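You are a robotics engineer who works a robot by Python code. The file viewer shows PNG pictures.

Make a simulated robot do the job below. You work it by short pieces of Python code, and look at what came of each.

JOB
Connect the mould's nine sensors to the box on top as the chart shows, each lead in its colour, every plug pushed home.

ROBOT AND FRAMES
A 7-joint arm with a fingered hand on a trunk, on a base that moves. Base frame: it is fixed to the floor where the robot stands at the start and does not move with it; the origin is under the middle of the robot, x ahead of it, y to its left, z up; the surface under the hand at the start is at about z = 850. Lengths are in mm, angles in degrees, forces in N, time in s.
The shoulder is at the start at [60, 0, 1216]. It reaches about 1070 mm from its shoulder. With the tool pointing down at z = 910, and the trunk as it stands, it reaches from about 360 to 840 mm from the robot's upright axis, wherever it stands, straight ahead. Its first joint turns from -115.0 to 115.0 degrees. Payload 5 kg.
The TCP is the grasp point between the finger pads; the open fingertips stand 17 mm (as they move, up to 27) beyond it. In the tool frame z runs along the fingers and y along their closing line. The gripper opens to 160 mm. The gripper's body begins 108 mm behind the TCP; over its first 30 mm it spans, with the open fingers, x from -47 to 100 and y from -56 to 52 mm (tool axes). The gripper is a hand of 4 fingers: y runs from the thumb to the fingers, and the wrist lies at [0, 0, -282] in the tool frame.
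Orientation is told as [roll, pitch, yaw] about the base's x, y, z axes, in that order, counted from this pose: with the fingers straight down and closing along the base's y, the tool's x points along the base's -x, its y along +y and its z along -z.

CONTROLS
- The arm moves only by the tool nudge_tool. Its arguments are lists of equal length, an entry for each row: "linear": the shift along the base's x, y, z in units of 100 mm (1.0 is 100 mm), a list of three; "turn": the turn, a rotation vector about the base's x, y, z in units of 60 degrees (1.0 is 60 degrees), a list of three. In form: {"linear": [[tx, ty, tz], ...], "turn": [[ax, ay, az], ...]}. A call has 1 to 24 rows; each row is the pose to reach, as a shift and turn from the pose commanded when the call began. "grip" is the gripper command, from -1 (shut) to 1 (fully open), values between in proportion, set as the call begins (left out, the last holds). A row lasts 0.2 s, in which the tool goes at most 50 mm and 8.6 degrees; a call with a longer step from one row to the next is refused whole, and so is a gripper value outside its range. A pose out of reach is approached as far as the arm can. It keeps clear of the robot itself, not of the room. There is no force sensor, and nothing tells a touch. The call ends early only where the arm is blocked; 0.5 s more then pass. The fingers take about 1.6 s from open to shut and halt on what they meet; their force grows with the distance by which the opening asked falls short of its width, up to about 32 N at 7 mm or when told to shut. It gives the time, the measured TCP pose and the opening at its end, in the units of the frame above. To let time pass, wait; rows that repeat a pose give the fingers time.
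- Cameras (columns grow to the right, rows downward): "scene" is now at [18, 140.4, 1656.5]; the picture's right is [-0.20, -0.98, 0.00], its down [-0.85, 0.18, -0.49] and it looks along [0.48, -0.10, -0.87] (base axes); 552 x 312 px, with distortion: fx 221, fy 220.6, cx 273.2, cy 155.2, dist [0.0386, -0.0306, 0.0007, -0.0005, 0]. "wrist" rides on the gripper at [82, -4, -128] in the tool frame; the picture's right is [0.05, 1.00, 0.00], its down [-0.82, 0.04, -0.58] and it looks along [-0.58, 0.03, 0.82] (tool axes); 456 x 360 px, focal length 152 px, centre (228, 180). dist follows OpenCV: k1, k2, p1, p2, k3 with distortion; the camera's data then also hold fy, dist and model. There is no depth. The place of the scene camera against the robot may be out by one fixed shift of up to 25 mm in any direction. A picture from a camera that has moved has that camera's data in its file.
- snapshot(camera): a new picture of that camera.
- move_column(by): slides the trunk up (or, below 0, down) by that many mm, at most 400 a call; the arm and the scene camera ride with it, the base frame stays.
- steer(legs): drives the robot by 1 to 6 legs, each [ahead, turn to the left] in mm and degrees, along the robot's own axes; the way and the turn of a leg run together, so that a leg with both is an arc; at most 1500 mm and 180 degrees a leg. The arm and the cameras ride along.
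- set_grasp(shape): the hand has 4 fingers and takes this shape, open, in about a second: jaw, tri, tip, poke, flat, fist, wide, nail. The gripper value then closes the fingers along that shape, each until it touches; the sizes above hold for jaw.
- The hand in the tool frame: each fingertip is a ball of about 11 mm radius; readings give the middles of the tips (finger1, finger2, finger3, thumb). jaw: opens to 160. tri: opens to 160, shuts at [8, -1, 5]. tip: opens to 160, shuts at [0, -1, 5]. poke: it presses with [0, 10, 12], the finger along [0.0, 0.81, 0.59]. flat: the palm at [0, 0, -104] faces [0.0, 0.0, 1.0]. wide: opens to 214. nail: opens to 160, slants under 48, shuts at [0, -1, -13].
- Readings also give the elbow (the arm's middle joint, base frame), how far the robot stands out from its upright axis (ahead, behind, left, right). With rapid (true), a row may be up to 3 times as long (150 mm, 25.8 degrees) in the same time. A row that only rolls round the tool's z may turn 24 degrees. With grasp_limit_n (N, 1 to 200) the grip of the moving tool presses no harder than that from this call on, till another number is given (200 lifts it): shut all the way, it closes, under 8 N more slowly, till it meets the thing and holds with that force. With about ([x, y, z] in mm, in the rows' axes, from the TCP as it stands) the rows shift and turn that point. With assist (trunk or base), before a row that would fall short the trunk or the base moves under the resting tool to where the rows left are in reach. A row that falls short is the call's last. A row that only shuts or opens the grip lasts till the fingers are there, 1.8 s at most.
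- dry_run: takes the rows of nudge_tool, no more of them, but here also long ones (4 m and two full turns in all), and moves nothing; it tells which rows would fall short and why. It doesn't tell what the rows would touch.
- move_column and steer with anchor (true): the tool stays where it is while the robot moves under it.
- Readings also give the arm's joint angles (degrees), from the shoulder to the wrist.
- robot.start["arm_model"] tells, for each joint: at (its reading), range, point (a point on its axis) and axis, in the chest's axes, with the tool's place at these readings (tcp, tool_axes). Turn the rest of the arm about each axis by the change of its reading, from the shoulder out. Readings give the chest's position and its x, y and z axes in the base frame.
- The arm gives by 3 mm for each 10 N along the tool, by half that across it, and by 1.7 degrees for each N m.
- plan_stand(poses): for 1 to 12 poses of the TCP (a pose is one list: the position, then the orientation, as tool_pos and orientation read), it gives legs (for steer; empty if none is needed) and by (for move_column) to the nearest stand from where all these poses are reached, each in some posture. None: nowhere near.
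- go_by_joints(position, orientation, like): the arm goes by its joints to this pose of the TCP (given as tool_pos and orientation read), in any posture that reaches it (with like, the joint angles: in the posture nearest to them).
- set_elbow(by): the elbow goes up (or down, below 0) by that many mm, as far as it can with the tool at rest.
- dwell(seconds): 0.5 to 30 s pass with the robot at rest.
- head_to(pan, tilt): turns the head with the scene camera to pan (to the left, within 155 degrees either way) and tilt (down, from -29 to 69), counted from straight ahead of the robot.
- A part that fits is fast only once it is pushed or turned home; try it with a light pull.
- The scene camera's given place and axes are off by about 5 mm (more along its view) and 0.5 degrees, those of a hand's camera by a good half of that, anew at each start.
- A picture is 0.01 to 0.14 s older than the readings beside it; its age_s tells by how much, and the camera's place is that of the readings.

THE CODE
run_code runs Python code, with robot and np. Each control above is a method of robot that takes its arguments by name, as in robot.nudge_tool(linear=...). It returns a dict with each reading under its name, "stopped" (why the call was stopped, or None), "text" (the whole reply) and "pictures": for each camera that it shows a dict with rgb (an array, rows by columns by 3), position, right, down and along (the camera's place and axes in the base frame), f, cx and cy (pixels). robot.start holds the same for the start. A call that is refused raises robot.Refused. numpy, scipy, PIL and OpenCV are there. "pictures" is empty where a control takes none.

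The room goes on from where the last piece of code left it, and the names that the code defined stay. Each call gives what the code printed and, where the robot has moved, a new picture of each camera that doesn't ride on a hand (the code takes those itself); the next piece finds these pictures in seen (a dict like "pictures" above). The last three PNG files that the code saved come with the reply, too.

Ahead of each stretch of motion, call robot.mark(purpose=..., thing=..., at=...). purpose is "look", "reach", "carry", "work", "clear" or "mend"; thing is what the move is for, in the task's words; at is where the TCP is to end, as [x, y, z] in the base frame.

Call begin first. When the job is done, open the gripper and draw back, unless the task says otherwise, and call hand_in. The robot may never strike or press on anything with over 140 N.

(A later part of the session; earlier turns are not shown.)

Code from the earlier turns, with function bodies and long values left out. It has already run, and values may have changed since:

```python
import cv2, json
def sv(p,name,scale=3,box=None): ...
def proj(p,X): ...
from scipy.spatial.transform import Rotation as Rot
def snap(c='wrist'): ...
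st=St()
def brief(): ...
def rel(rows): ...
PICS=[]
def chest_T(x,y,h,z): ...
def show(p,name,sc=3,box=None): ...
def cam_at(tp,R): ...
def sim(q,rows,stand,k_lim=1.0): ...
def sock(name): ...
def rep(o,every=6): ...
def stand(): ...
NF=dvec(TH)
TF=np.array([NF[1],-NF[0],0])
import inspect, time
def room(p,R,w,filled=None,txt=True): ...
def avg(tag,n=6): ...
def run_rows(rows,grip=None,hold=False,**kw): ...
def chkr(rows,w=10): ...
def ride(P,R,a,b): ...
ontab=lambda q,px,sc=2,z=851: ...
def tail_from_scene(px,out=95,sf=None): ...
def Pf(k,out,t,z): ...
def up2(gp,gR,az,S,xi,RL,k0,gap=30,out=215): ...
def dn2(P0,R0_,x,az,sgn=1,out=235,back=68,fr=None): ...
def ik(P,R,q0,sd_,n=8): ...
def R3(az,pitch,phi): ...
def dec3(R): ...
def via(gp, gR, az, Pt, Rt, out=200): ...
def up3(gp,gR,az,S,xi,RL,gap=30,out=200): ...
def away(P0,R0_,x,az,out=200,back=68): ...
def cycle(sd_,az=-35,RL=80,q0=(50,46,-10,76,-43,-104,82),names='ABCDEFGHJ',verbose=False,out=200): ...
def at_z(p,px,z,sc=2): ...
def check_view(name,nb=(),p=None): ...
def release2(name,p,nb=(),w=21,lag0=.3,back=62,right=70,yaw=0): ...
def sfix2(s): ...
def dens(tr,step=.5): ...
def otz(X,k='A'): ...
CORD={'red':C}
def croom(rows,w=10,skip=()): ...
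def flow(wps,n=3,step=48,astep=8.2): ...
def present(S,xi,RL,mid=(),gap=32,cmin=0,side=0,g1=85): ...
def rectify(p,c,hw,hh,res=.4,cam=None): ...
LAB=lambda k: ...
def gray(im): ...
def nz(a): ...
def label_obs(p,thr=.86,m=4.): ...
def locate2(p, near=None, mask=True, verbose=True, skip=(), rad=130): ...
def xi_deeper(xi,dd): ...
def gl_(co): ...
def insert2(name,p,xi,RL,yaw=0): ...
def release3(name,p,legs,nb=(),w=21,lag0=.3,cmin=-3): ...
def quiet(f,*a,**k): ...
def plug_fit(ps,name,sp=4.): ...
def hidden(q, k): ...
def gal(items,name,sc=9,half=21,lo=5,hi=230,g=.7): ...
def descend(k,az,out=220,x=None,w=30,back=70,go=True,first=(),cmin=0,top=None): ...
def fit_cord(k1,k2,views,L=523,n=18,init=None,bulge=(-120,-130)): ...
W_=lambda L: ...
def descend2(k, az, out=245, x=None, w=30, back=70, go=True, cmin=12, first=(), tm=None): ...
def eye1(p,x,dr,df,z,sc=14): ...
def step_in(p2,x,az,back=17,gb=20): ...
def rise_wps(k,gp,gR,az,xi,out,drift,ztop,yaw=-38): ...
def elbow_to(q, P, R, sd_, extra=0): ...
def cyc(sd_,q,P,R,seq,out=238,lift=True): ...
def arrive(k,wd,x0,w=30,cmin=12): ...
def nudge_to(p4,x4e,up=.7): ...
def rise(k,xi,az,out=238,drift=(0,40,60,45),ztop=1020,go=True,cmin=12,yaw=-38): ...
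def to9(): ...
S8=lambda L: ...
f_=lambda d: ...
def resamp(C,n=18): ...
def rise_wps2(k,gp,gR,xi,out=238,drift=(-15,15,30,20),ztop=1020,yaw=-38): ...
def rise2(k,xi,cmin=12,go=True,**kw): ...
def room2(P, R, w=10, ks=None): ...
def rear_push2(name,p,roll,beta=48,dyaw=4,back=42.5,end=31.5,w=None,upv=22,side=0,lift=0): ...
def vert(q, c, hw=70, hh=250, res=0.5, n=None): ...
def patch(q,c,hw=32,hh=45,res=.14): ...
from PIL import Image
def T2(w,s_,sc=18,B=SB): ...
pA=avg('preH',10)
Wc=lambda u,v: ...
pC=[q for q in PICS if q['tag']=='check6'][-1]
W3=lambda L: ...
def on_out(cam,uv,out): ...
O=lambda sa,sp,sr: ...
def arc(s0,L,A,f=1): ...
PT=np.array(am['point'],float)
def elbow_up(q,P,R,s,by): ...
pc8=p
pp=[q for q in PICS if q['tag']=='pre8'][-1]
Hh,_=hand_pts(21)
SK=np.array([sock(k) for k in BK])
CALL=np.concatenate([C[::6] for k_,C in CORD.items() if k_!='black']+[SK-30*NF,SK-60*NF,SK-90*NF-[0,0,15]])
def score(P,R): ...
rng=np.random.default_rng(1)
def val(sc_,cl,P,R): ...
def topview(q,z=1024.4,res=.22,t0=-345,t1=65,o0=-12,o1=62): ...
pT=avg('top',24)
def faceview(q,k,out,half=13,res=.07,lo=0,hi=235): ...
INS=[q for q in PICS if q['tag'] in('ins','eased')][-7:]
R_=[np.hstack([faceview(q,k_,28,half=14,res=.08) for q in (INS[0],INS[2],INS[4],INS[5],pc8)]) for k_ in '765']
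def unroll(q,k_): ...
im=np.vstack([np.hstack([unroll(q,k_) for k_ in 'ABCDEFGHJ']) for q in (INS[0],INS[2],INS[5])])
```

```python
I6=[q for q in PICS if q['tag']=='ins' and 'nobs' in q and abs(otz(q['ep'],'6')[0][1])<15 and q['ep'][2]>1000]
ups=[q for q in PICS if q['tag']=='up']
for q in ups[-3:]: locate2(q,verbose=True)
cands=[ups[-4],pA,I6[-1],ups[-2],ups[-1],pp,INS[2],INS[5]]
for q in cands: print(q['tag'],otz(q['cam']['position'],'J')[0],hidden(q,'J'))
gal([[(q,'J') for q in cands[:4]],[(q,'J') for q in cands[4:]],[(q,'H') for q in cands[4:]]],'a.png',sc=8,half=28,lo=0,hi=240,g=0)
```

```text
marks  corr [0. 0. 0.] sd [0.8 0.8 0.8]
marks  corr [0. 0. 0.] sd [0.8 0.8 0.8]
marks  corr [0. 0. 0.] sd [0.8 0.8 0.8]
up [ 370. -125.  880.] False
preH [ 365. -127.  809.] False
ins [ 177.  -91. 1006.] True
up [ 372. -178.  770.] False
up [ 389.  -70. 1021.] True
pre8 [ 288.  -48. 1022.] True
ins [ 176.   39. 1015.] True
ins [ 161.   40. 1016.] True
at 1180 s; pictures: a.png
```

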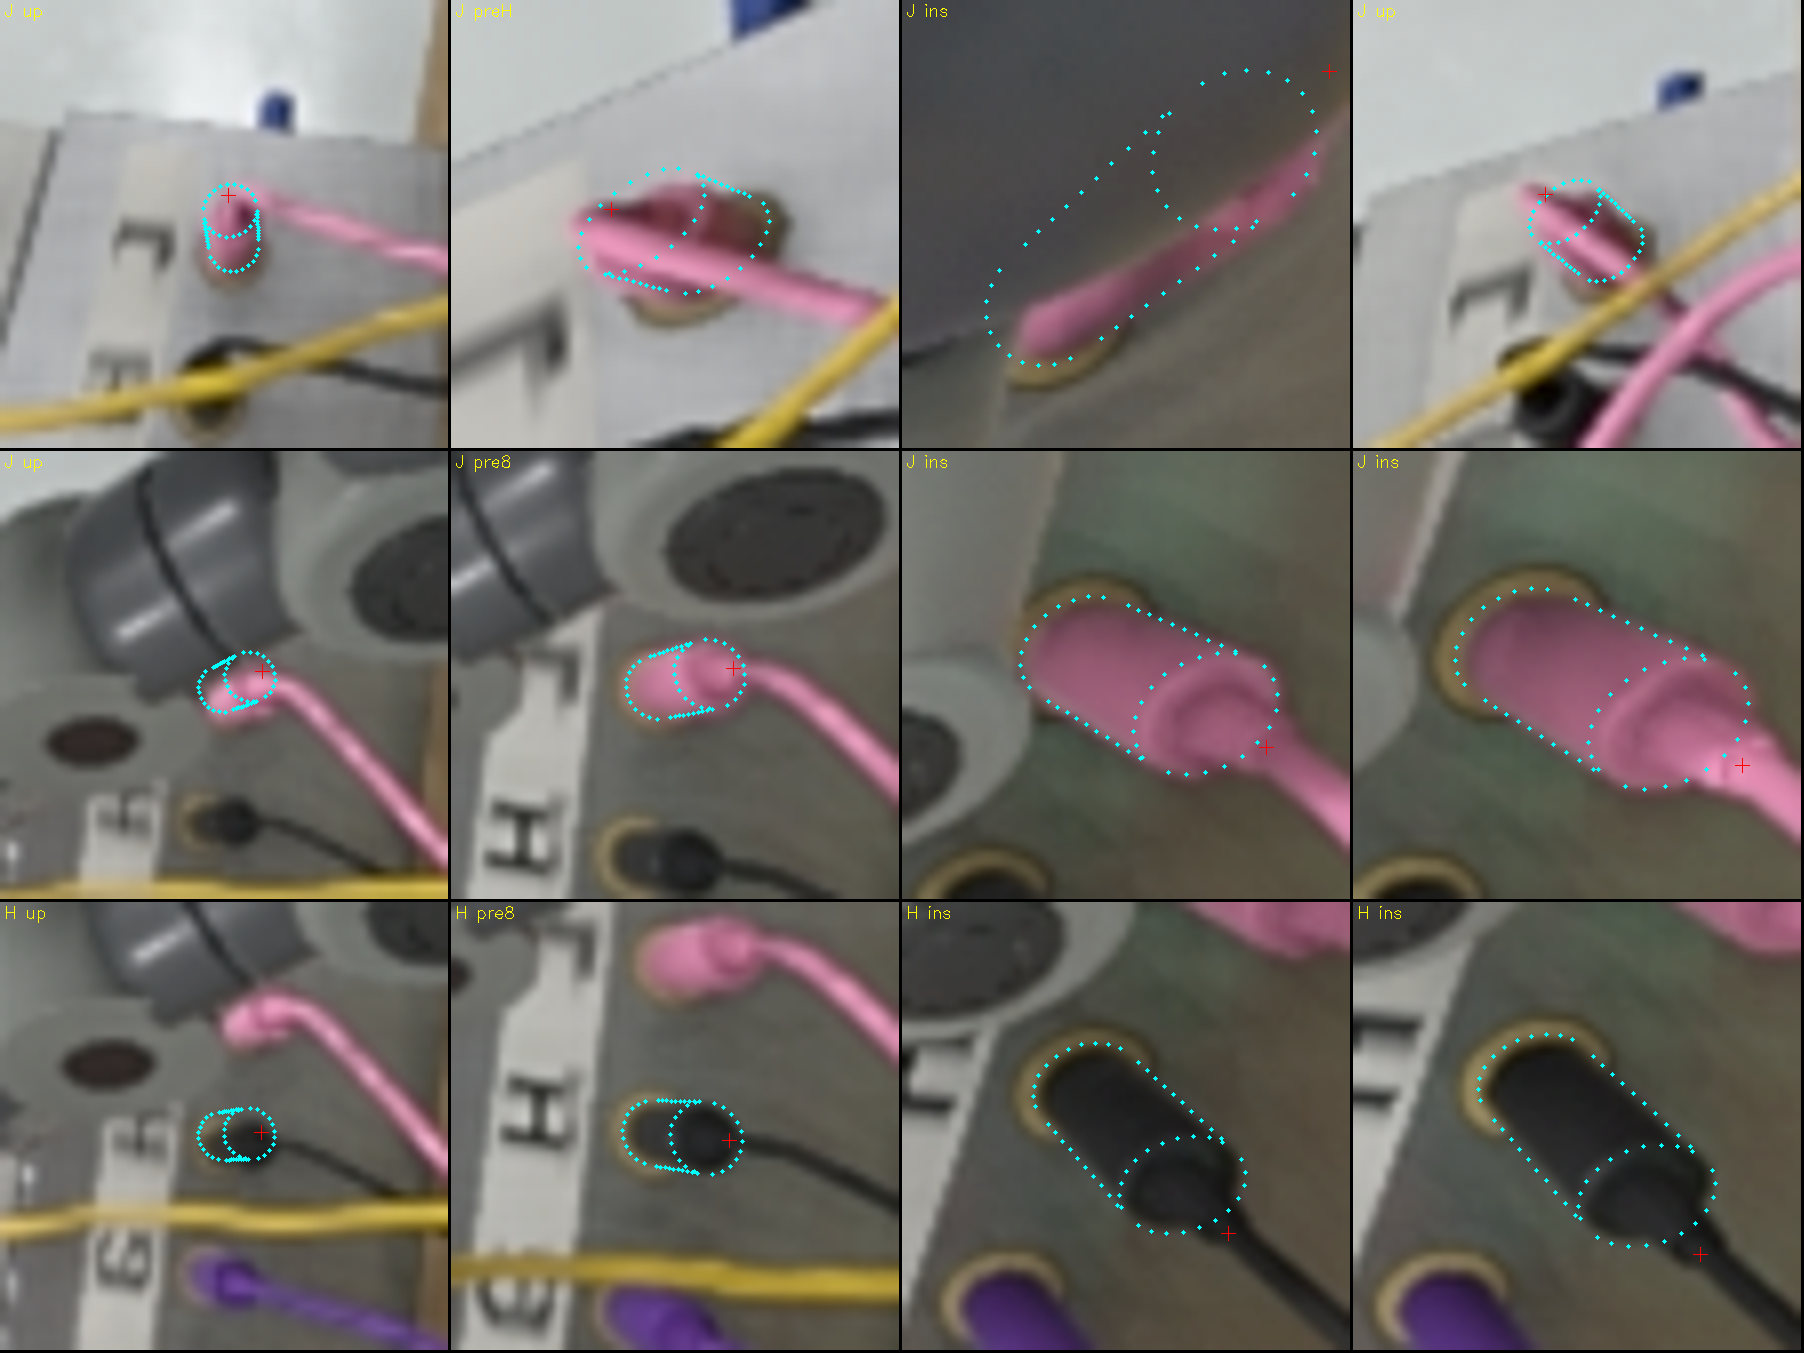

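```python
MK=['J','H','G']; SM=np.array([sock(k) for k in MK]); CW=np.concatenate([CORD['white'][::2],CORD['yellow'][::3],sock('8')-np.outer(np.linspace(0,90,20),NF)-np.outer(np.linspace(0,1,20)**2.5,[0,0,70])]); BP=np.concatenate([SK-o_*NF for o_ in (4,12,20,28,36)])
def scoreJ(P,R,det=False):
    cam=cam_at(P,R); o=cam['position']; X=P+Hh[:,:3]@R.T; out=[]; cross=[]
    for S_ in SM:
        Q=np.array([S_-1*NF,S_-28*NF,S_-29*NF,S_-28*NF-[0,0,1]])
        if ((Q-o)@cam['along']).min()<40: out.append(0); cross.append(9); continue
        uv=proj(cam,Q)
        if not(uv[:,0].min()>20 and uv[:,0].max()<436 and uv[:,1].min()>14 and uv[:,1].max()<250): out.append(0); cross.append(9); continue
        m=99
        for q_ in Q[:2]:
            v=q_-o; L=np.linalg.norm(v); v=v/L
            for Y,rad in ((X,Hh[:,3]+4),(CW,np.full(len(CW),0.)),(BP,np.full(len(BP),6.))):
                a_=(Y-o)@v; d=np.linalg.norm(Y-o-a_[:,None]*v,axis=1)-rad; sel=(a_>45)&(a_<L); m=min(m,d[sel].min() if sel.any() else 99)
        e=uv[2]-uv[1]; cross.append(abs((uv[3]-uv[1])@e/(e@e))); out.append(np.linalg.norm(e) if m>8 and (S_-o)@NF>18 else 0)
    s_=(X-sock('5'))@NF; t_=(X-sock('5'))@TF
    db=(np.linalg.norm(np.maximum(0,np.c_[np.maximum(-s_,s_-260),abs(t_)-np.where(X[:,2]>1010,205,240),X[:,2]-1075]),axis=1)-Hh[:,3]).min()
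    dc=(np.linalg.norm(X[:,None]-CALL,axis=2).min(1)-Hh[:,3]).min(); dt=(X[:,2]-Hh[:,3]).min()-850
    return np.array(out),np.array(cross),min(db,dc,dt)
def valJ(sc_,cr,cl,P,R): return sc_[0]+.4*min(sc_[1],1.5)+.2*min(sc_[2],1.5)-1.5*max(cr[0]-.1,0)-.04*max(0,36-cl)-.006*np.degrees(Rot.from_matrix(R@st.cR.T).magnitude())
best=[]
for i in range(25000):
    R=Rot.from_rotvec(rng.normal(size=3)*.6).as_matrix()@st.cR; oc=Pf('J',rng.uniform(18,100),rng.uniform(-60,200),rng.uniform(950,1200)); P=oc-R@[82,-4,-128]
    if P[2]<900: continue
    sc_,cr,cl=scoreJ(P,R)
    if cl>22 and sc_[0]>.5: best.append((valJ(sc_,cr,cl,P,R),sc_,cr,cl,P,R))
best.sort(key=lambda b_:-b_[0]); outJ=[]
for b_ in best[:4]:
    cur=b_
    for i in range(1200):
        R=Rot.from_rotvec(rng.normal(size=3)*.05).as_matrix()@cur[5]; P=cur[4]+rng.normal(size=3)*6; sc_,cr,cl=scoreJ(P,R); v=valJ(sc_,cr,cl,P,R)
        if v>cur[0]: cur=(v,sc_,cr,cl,P,R)
    outJ.append(cur); o=sim(st.r['joint angles'],flow([(cur[4],cur[5])]),stand())
    print(round(cur[0],2),cur[1].round(2),cur[2].round(2),int(cur[3]),otz(cur[4],'J')[0],'cam',otz(cam_at(cur[4],cur[5])['position'],'J')[0],dec3(cur[5]).round(0),int(np.degrees(Rot.from_matrix(cur[5]@st.cR.T).magnitude())),rep(o)[:30],o[-1][0].round(0))
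```

```text
2.4 [2.09 1.83 1.64] [0.14 0.11 0.08] 36 [ -88.   99. 1063.] cam [  46.  174. 1098.] [ 69.   5. -70.] 86 maxerr 122  min|q6| 99  maxste [  33.   72.  -17.   10.  -48. -116.  140.]
2.21 [2.11 2.14 0.  ] [0.1  0.04 9.  ] 37 [ -75.   98. 1051.] cam [  68.  124. 1113.] [ 52.  16. -69.] 84 maxerr 51  min|q6| 98  maxstep [  33.   72.  -22.   10.  -51. -107.  148.]
2.41 [2.07 1.76 1.54] [0.13 0.1  0.08] 39 [ -97.  101. 1063.] cam [  30.  187. 1096.] [ 73.   4. -70.] 86 maxerr 144  min|q6| 99  maxste [  32.   70.  -17.   13.  -49. -117.  135.]
1.72 [1.14 1.12 1.1 ] [0.1  0.05 0.  ] 35 [ -50.  155. 1081.] cam [  82.  196. 1156.] [  47.   57. -139.] 15 maxerr 95  min|q6| 99  maxstep [  25.   59.  -44.   14.  -69. -111.   92.]
at 1180 s; pictures: none, as the robot has not moved
```

```python
s0=stand(); SH=np.array([s0[0]+60*np.cos(np.radians(s0[2])),s0[1]+60*np.sin(np.radians(s0[2])),0]); c,Rc=chest_T(*s0); SH=c+Rc@PT[1]; print(SH)
def valJ(sc_,cr,cl,P,R): return sc_[0]+.5*min(max(sc_[1],sc_[2]),1.3)-1.5*max(cr[0]-.12,0)-.04*max(0,34-cl)-.008*np.degrees(Rot.from_matrix(R@st.cR.T).magnitude())-.03*max(0,np.linalg.norm(P+R@[0,0,-282]-SH)-715)
print(np.linalg.norm(st.cp+st.cR@[0,0,-282]-SH))
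best=[]
for i in range(25000):
    R=Rot.from_rotvec(rng.normal(size=3)*.45).as_matrix()@st.cR; oc=Pf('J',rng.uniform(18,110),rng.choice([rng.uniform(-50,-30),rng.uniform(30,120)]),rng.uniform(1060,1220)); P=oc-R@[82,-4,-128]
    if P[2]<1000 or np.linalg.norm(P+R@[0,0,-282]-SH)>740: continue
    sc_,cr,cl=scoreJ(P,R)
    if cl>20 and sc_[0]>.5: best.append((valJ(sc_,cr,cl,P,R),sc_,cr,cl,P,R))
best.sort(key=lambda b_:-b_[0]); outJ=[]; print(len(best))
for b_ in best[:5]:
    cur=b_
    for i in range(1200):
        R=Rot.from_rotvec(rng.normal(size=3)*.05).as_matrix()@cur[5]; P=cur[4]+rng.normal(size=3)*6; sc_,cr,cl=scoreJ(P,R); v=valJ(sc_,cr,cl,P,R)
        if v>cur[0]: cur=(v,sc_,cr,cl,P,R)
    outJ.append(cur); o=sim(st.r['joint angles'],flow([(cur[4],cur[5])]),stand())
    print(round(cur[0],2),cur[1].round(2),cur[2].round(2),int(cur[3]),otz(cur[4],'J')[0],'cam',otz(cam_at(cur[4],cur[5])['position'],'J')[0],dec3(cur[5]).round(0),int(np.degrees(Rot.from_matrix(cur[5]@st.cR.T).magnitude())),rep(o)[:30],o[-1][0].round(0))
```

```text
[-405.71 -306.82  954.2 ]
726.586777768676
6
1.33 [2. 0. 0.] [0.33 9.   9.  ] 39 [ -41.  -15. 1145.] cam [ 108.  -52. 1181.] [  21.   34. -120.] 45 maxerr 0  min|q6| 87  maxstep  [ -5.  39. -57.  61. -70. -87. 103.]
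1.28 [2. 0. 0.] [0.32 9.   9.  ] 34 [ -43.    6. 1140.] cam [ 100.  -50. 1178.] [  14.   34. -117.] 52 maxerr 0  min|q6| 81  maxstep  [ -8.  39. -60.  64. -72. -81. 105.]
1.21 [1.39 0.   1.56] [0.32 0.32 0.3 ] 37 [ -29.  -35. 1151.] cam [ 120.  -53. 1200.] [ 35.  25. -93.] 65 maxerr 0  min|q6| 97  maxstep  [  5.  38. -44.  61. -61. -97. 120.]
0.85 [1.61 0.   0.  ] [0.23 9.   9.  ] 34 [ -40.   56. 1137.] cam [  66.  -47. 1191.] [  -5.   39. -112.] 73 maxerr 0  min|q6| 72  maxstep  [-13.  43. -71.  63. -82. -72. 128.]
1.3 [1.44 0.   1.78] [0.33 0.31 0.28] 45 [ -30.  -17. 1155.] cam [ 117.  -50. 1202.] [  28.   29. -101.] 60 maxerr 0  min|q6| 93  maxstep  [  1.  38. -50.  61. -65. -93. 116.]
at 1180 s; pictures: none, as the robot has not moved
```

```python
Pj,Rj=outJ[4][4:]; rows=flow([(Pj,Rj)]); cl=[int(score(*r_)[1]) for r_ in rows]; ok=chkr(rows,21); print(cl)
if ok and min(cl)>28:
    robot.mark(purpose='look',thing='pink lead, plug in J',at=list(Pj))
    run_rows(rows); brief(); time.sleep(.3); pJ=avg('topJ',16); locate2(pJ); show(pJ,'b.png',3)
    im=np.hstack([unroll(pJ,k_) for k_ in 'EFGHJ56789']); Image.fromarray(im).resize((im.shape[1]*3//2,im.shape[0]*3//2)).save('c.png')
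    gal([[(pJ,k) for k in 'GHJ']],'a.png',sc=7,half=40,lo=0,hi=240,g=0)
```

```text
10 rows maxerr 0  min|q6| 93  maxstep 5  q4max 61 q1 -15..1 q5 -81..-65 q7 81..116 end [  1.  38. -50.  61. -65. -93. 116.] {'face': (np.float64(45.6), 'thumb'), 'table': (np.float64(263.7), 'thumbP'), 'plug': (np.float64(83.2), 'thumbP'), 'cord': (np.float64(88.1), 'thumbP')}
[42, 42, 42, 42, 43, 43, 44, 44, 45, 45]
t 1183.0 pos [347.5, -511.2, 1154.5] ori [60.1, -9.3, -56.4] w 21.4 cmd-meas [ 0.78 -1.26  0.64] q [0.6, 37.9, -50.6, 61.4, -64.6, -93.2, 116.6] stop None
marks L7(-0.1,-0.0) L8(0.0,-0.0) L9(-0.0,0.0) LG(0.5,-0.2) LJ(-0.3,0.0) corr [ 0.11 -2.42  0.11] sd [0.43 0.31 0.47]
at 1183 s; pictures: scene, b.png, c.png, a.png
```

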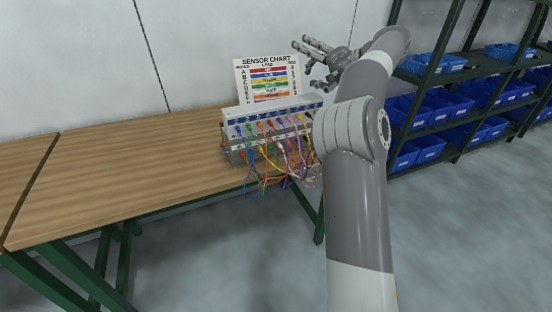

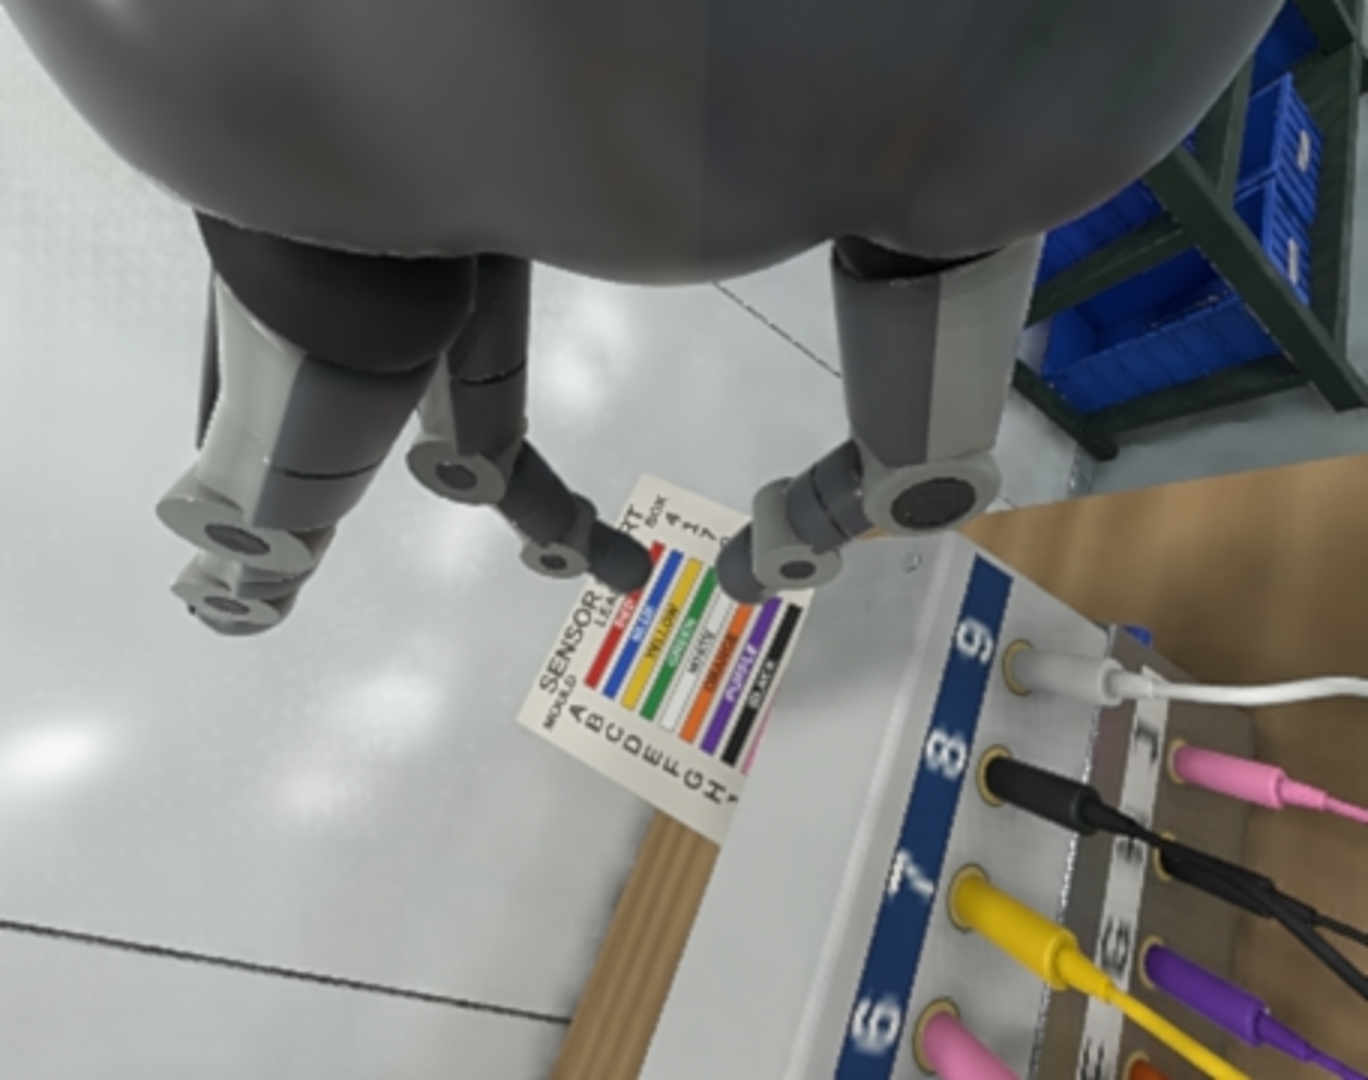

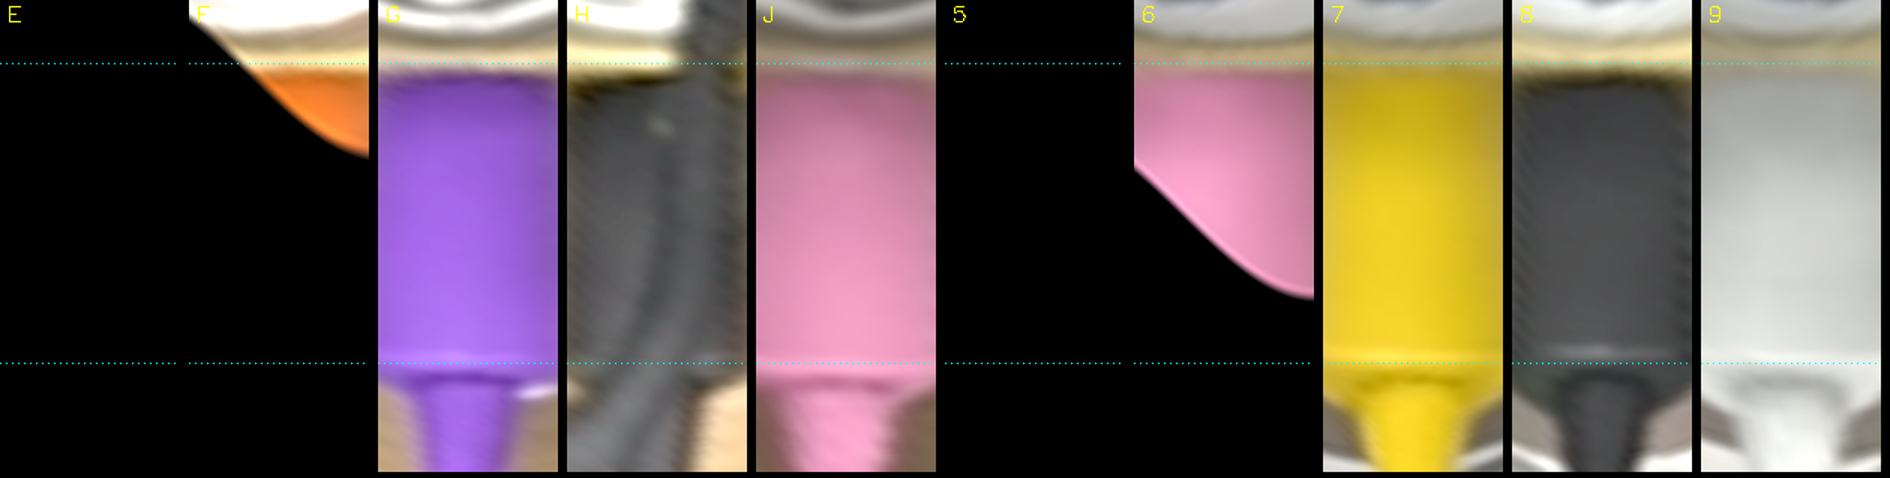

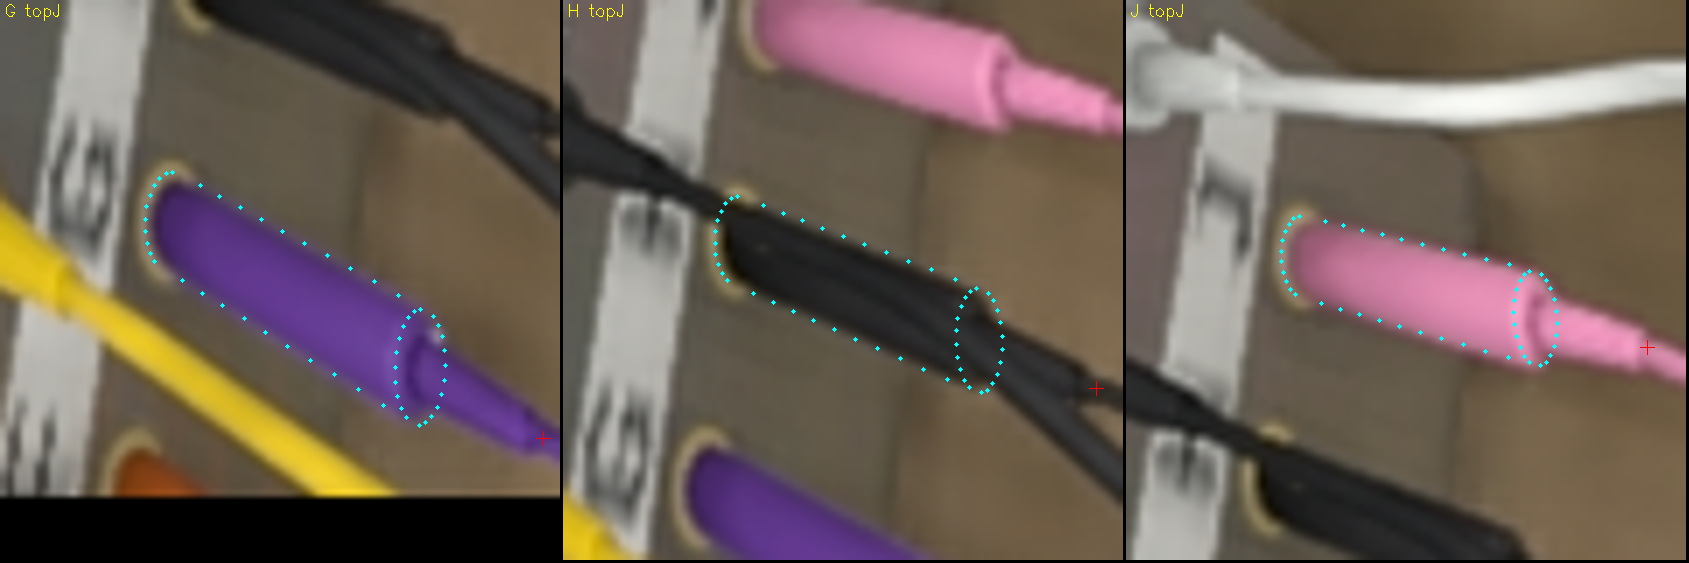

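```python
Pe=Pf('J',250,30,1195)
rows=flow([(Pf('J',60,0,1195),st.cR,40),(Pe,st.cR,40)],n=2); print(rep(sim(st.r['joint angles'],rows,stand())))
ws=np.minimum(160,21+np.arange(1,len(rows)+1)*28); print([room(*r_,w_) for r_,w_ in list(zip(rows,ws))[:5]]); print([croom([r_],w_,skip=('black',))[0] for r_,w_ in zip(rows,ws)])
lin,tr=rel(rows); d=robot.dry_run(linear=lin,turn=tr); print(d['text'][:300])
```

```text
maxerr 0  min|q6| 94  maxstep 4  q4max 89 q1 0..3 q5 -74..-65 q7 109..116 end [   3.   12.  -59.   89.  -74. -111.  109.]
['face 41.9 thumb; table 263.3 thumbP; plug 82.1 thumb; cord 90.0 thumbM;', 'face 54.0 thumb; table 263.3 thumb; plug 82.6 thumb; cord 87.3 thumb;', 'face 81.3 thumb; table 260.9 thumb; plug 93.6 thumb; cord 93.3 thumb;', 'face 114.0 thumb; table 253.2 thumb; plug 113.5 thumb; cord 106.1 thumb;', 'face 151.2 thumb; table 247.5 thumb; plug 141.9 thumb; cord 127.2 thumb;']
[90.0, 87.3, 91.8, 100.6, 113.1, 136.6, 162.2, 189.5, 203.6]
every row is in reach
fingertips at the last pose, as now bent (base frame): [[89.0, -524.0, 1304.0], [87.0, -582.0, 1209.0], [122.0, -574.0, 1313.0], [71.0, -600.0, 1173.0]]
at 1183 s; pictures: scene
```

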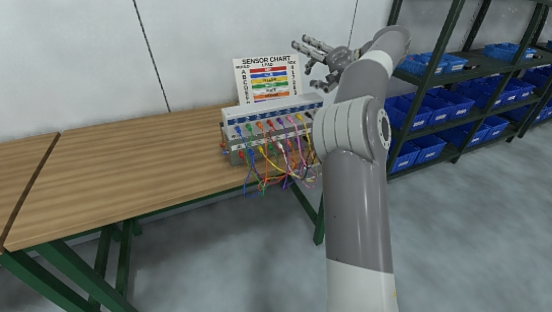

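```python
robot.mark(purpose='clear',thing='mould and box',at=list(Pe))
run_rows(rows,grip=1.0); brief(); time.sleep(1.5)
pE=avg('end',8); show(pE,'a.png',3)
ss=[snap('scene') for _ in range(12)]; s=ss[-1]; s['rgb']=np.mean([q['rgb'].astype(float) for q in ss],0).round().astype(np.uint8); sv(s,'b.png',8,(200,50,370,205))
```

```text
t 1185.3 pos [73.2, -591.1, 1193.9] ori [60.1, -9.4, -56.6] w 160.4 cmd-meas [ 2.58 -1.6   1.1 ] q [3.3, 11.1, -58.0, 89.3, -74.8, -109.8, 108.6] stop None
at 1185 s; pictures: scene, a.png, b.png
```

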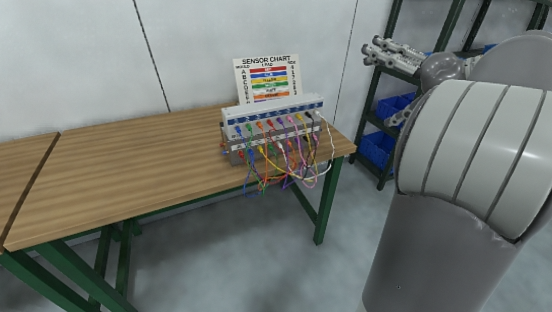

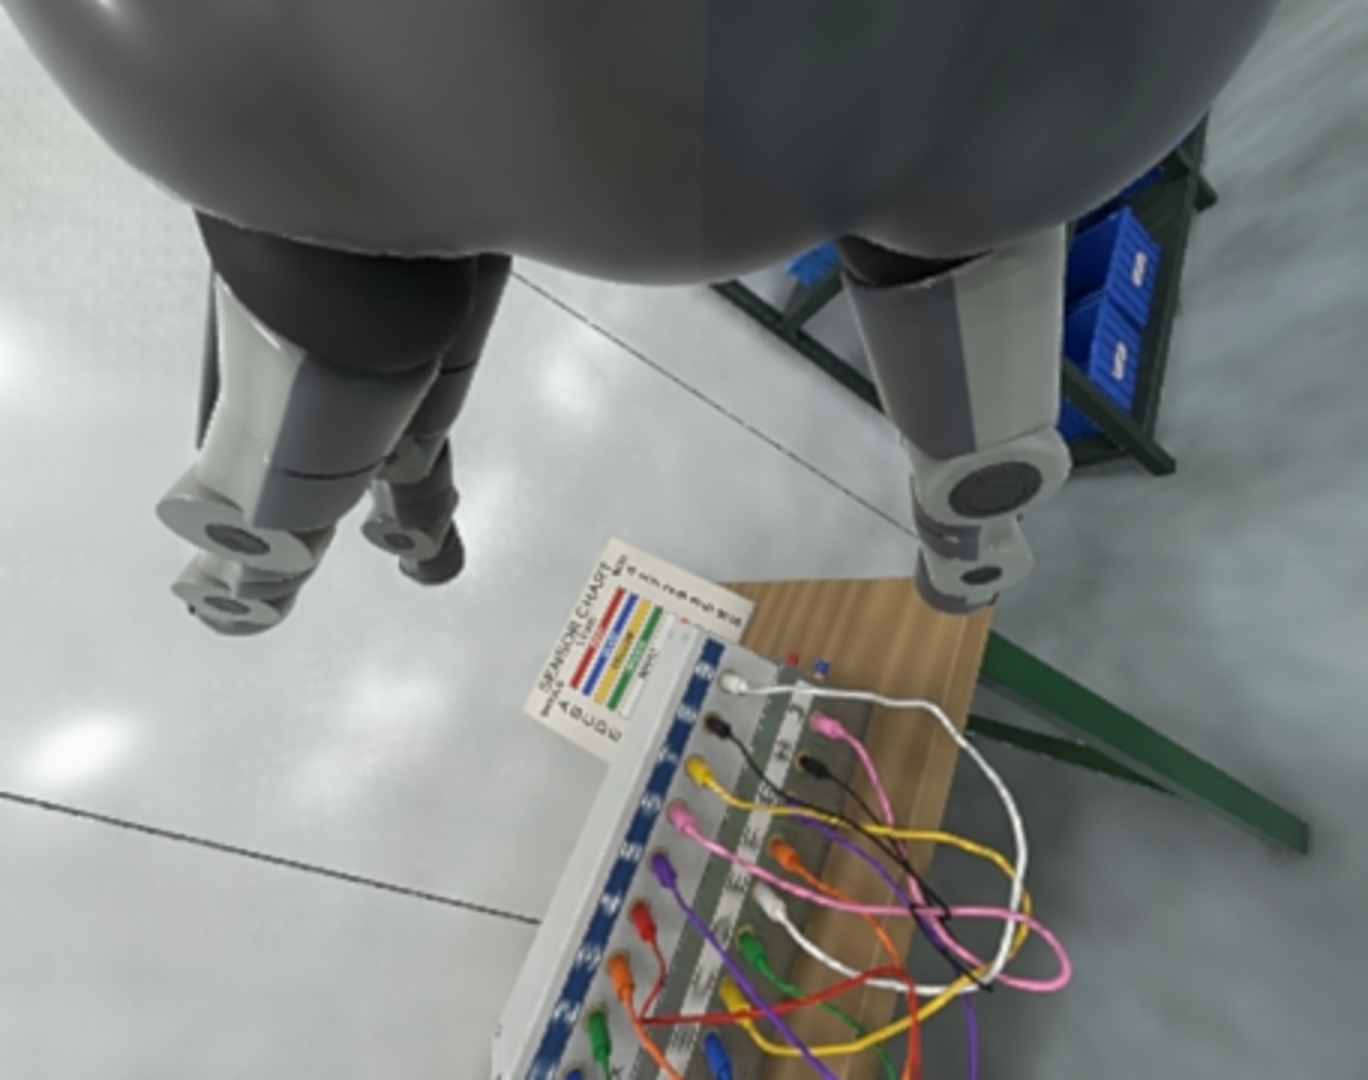

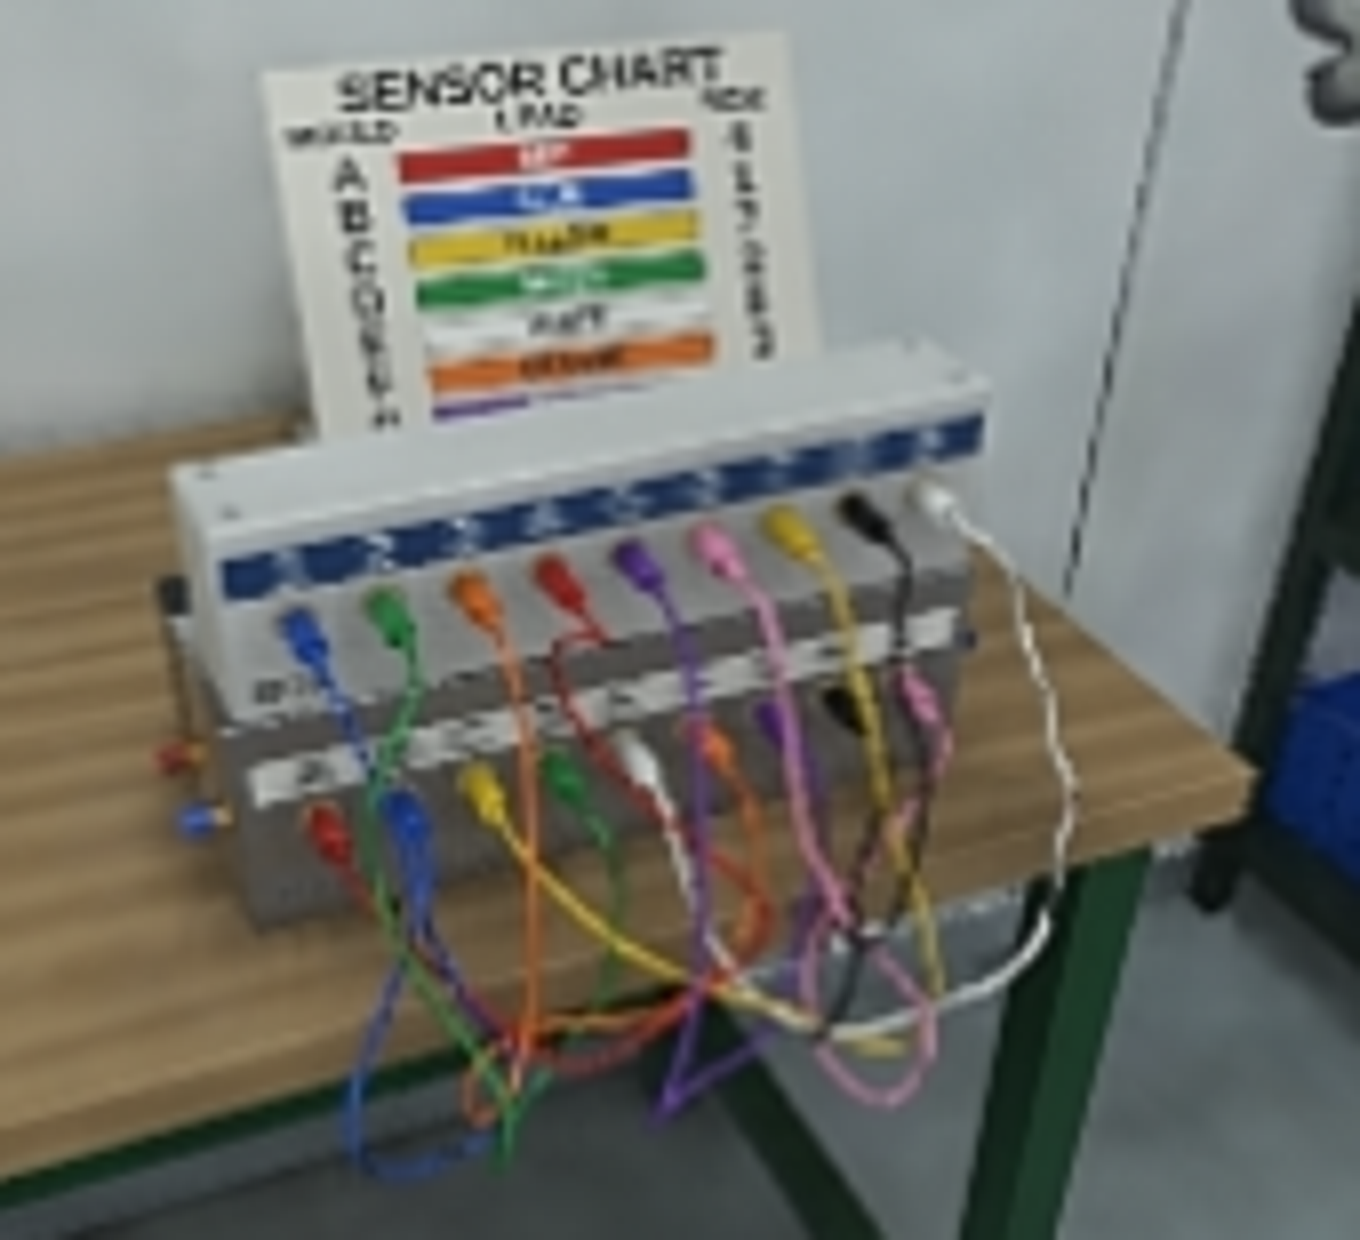

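Request:
hand_in()

```text
Handed in.
```

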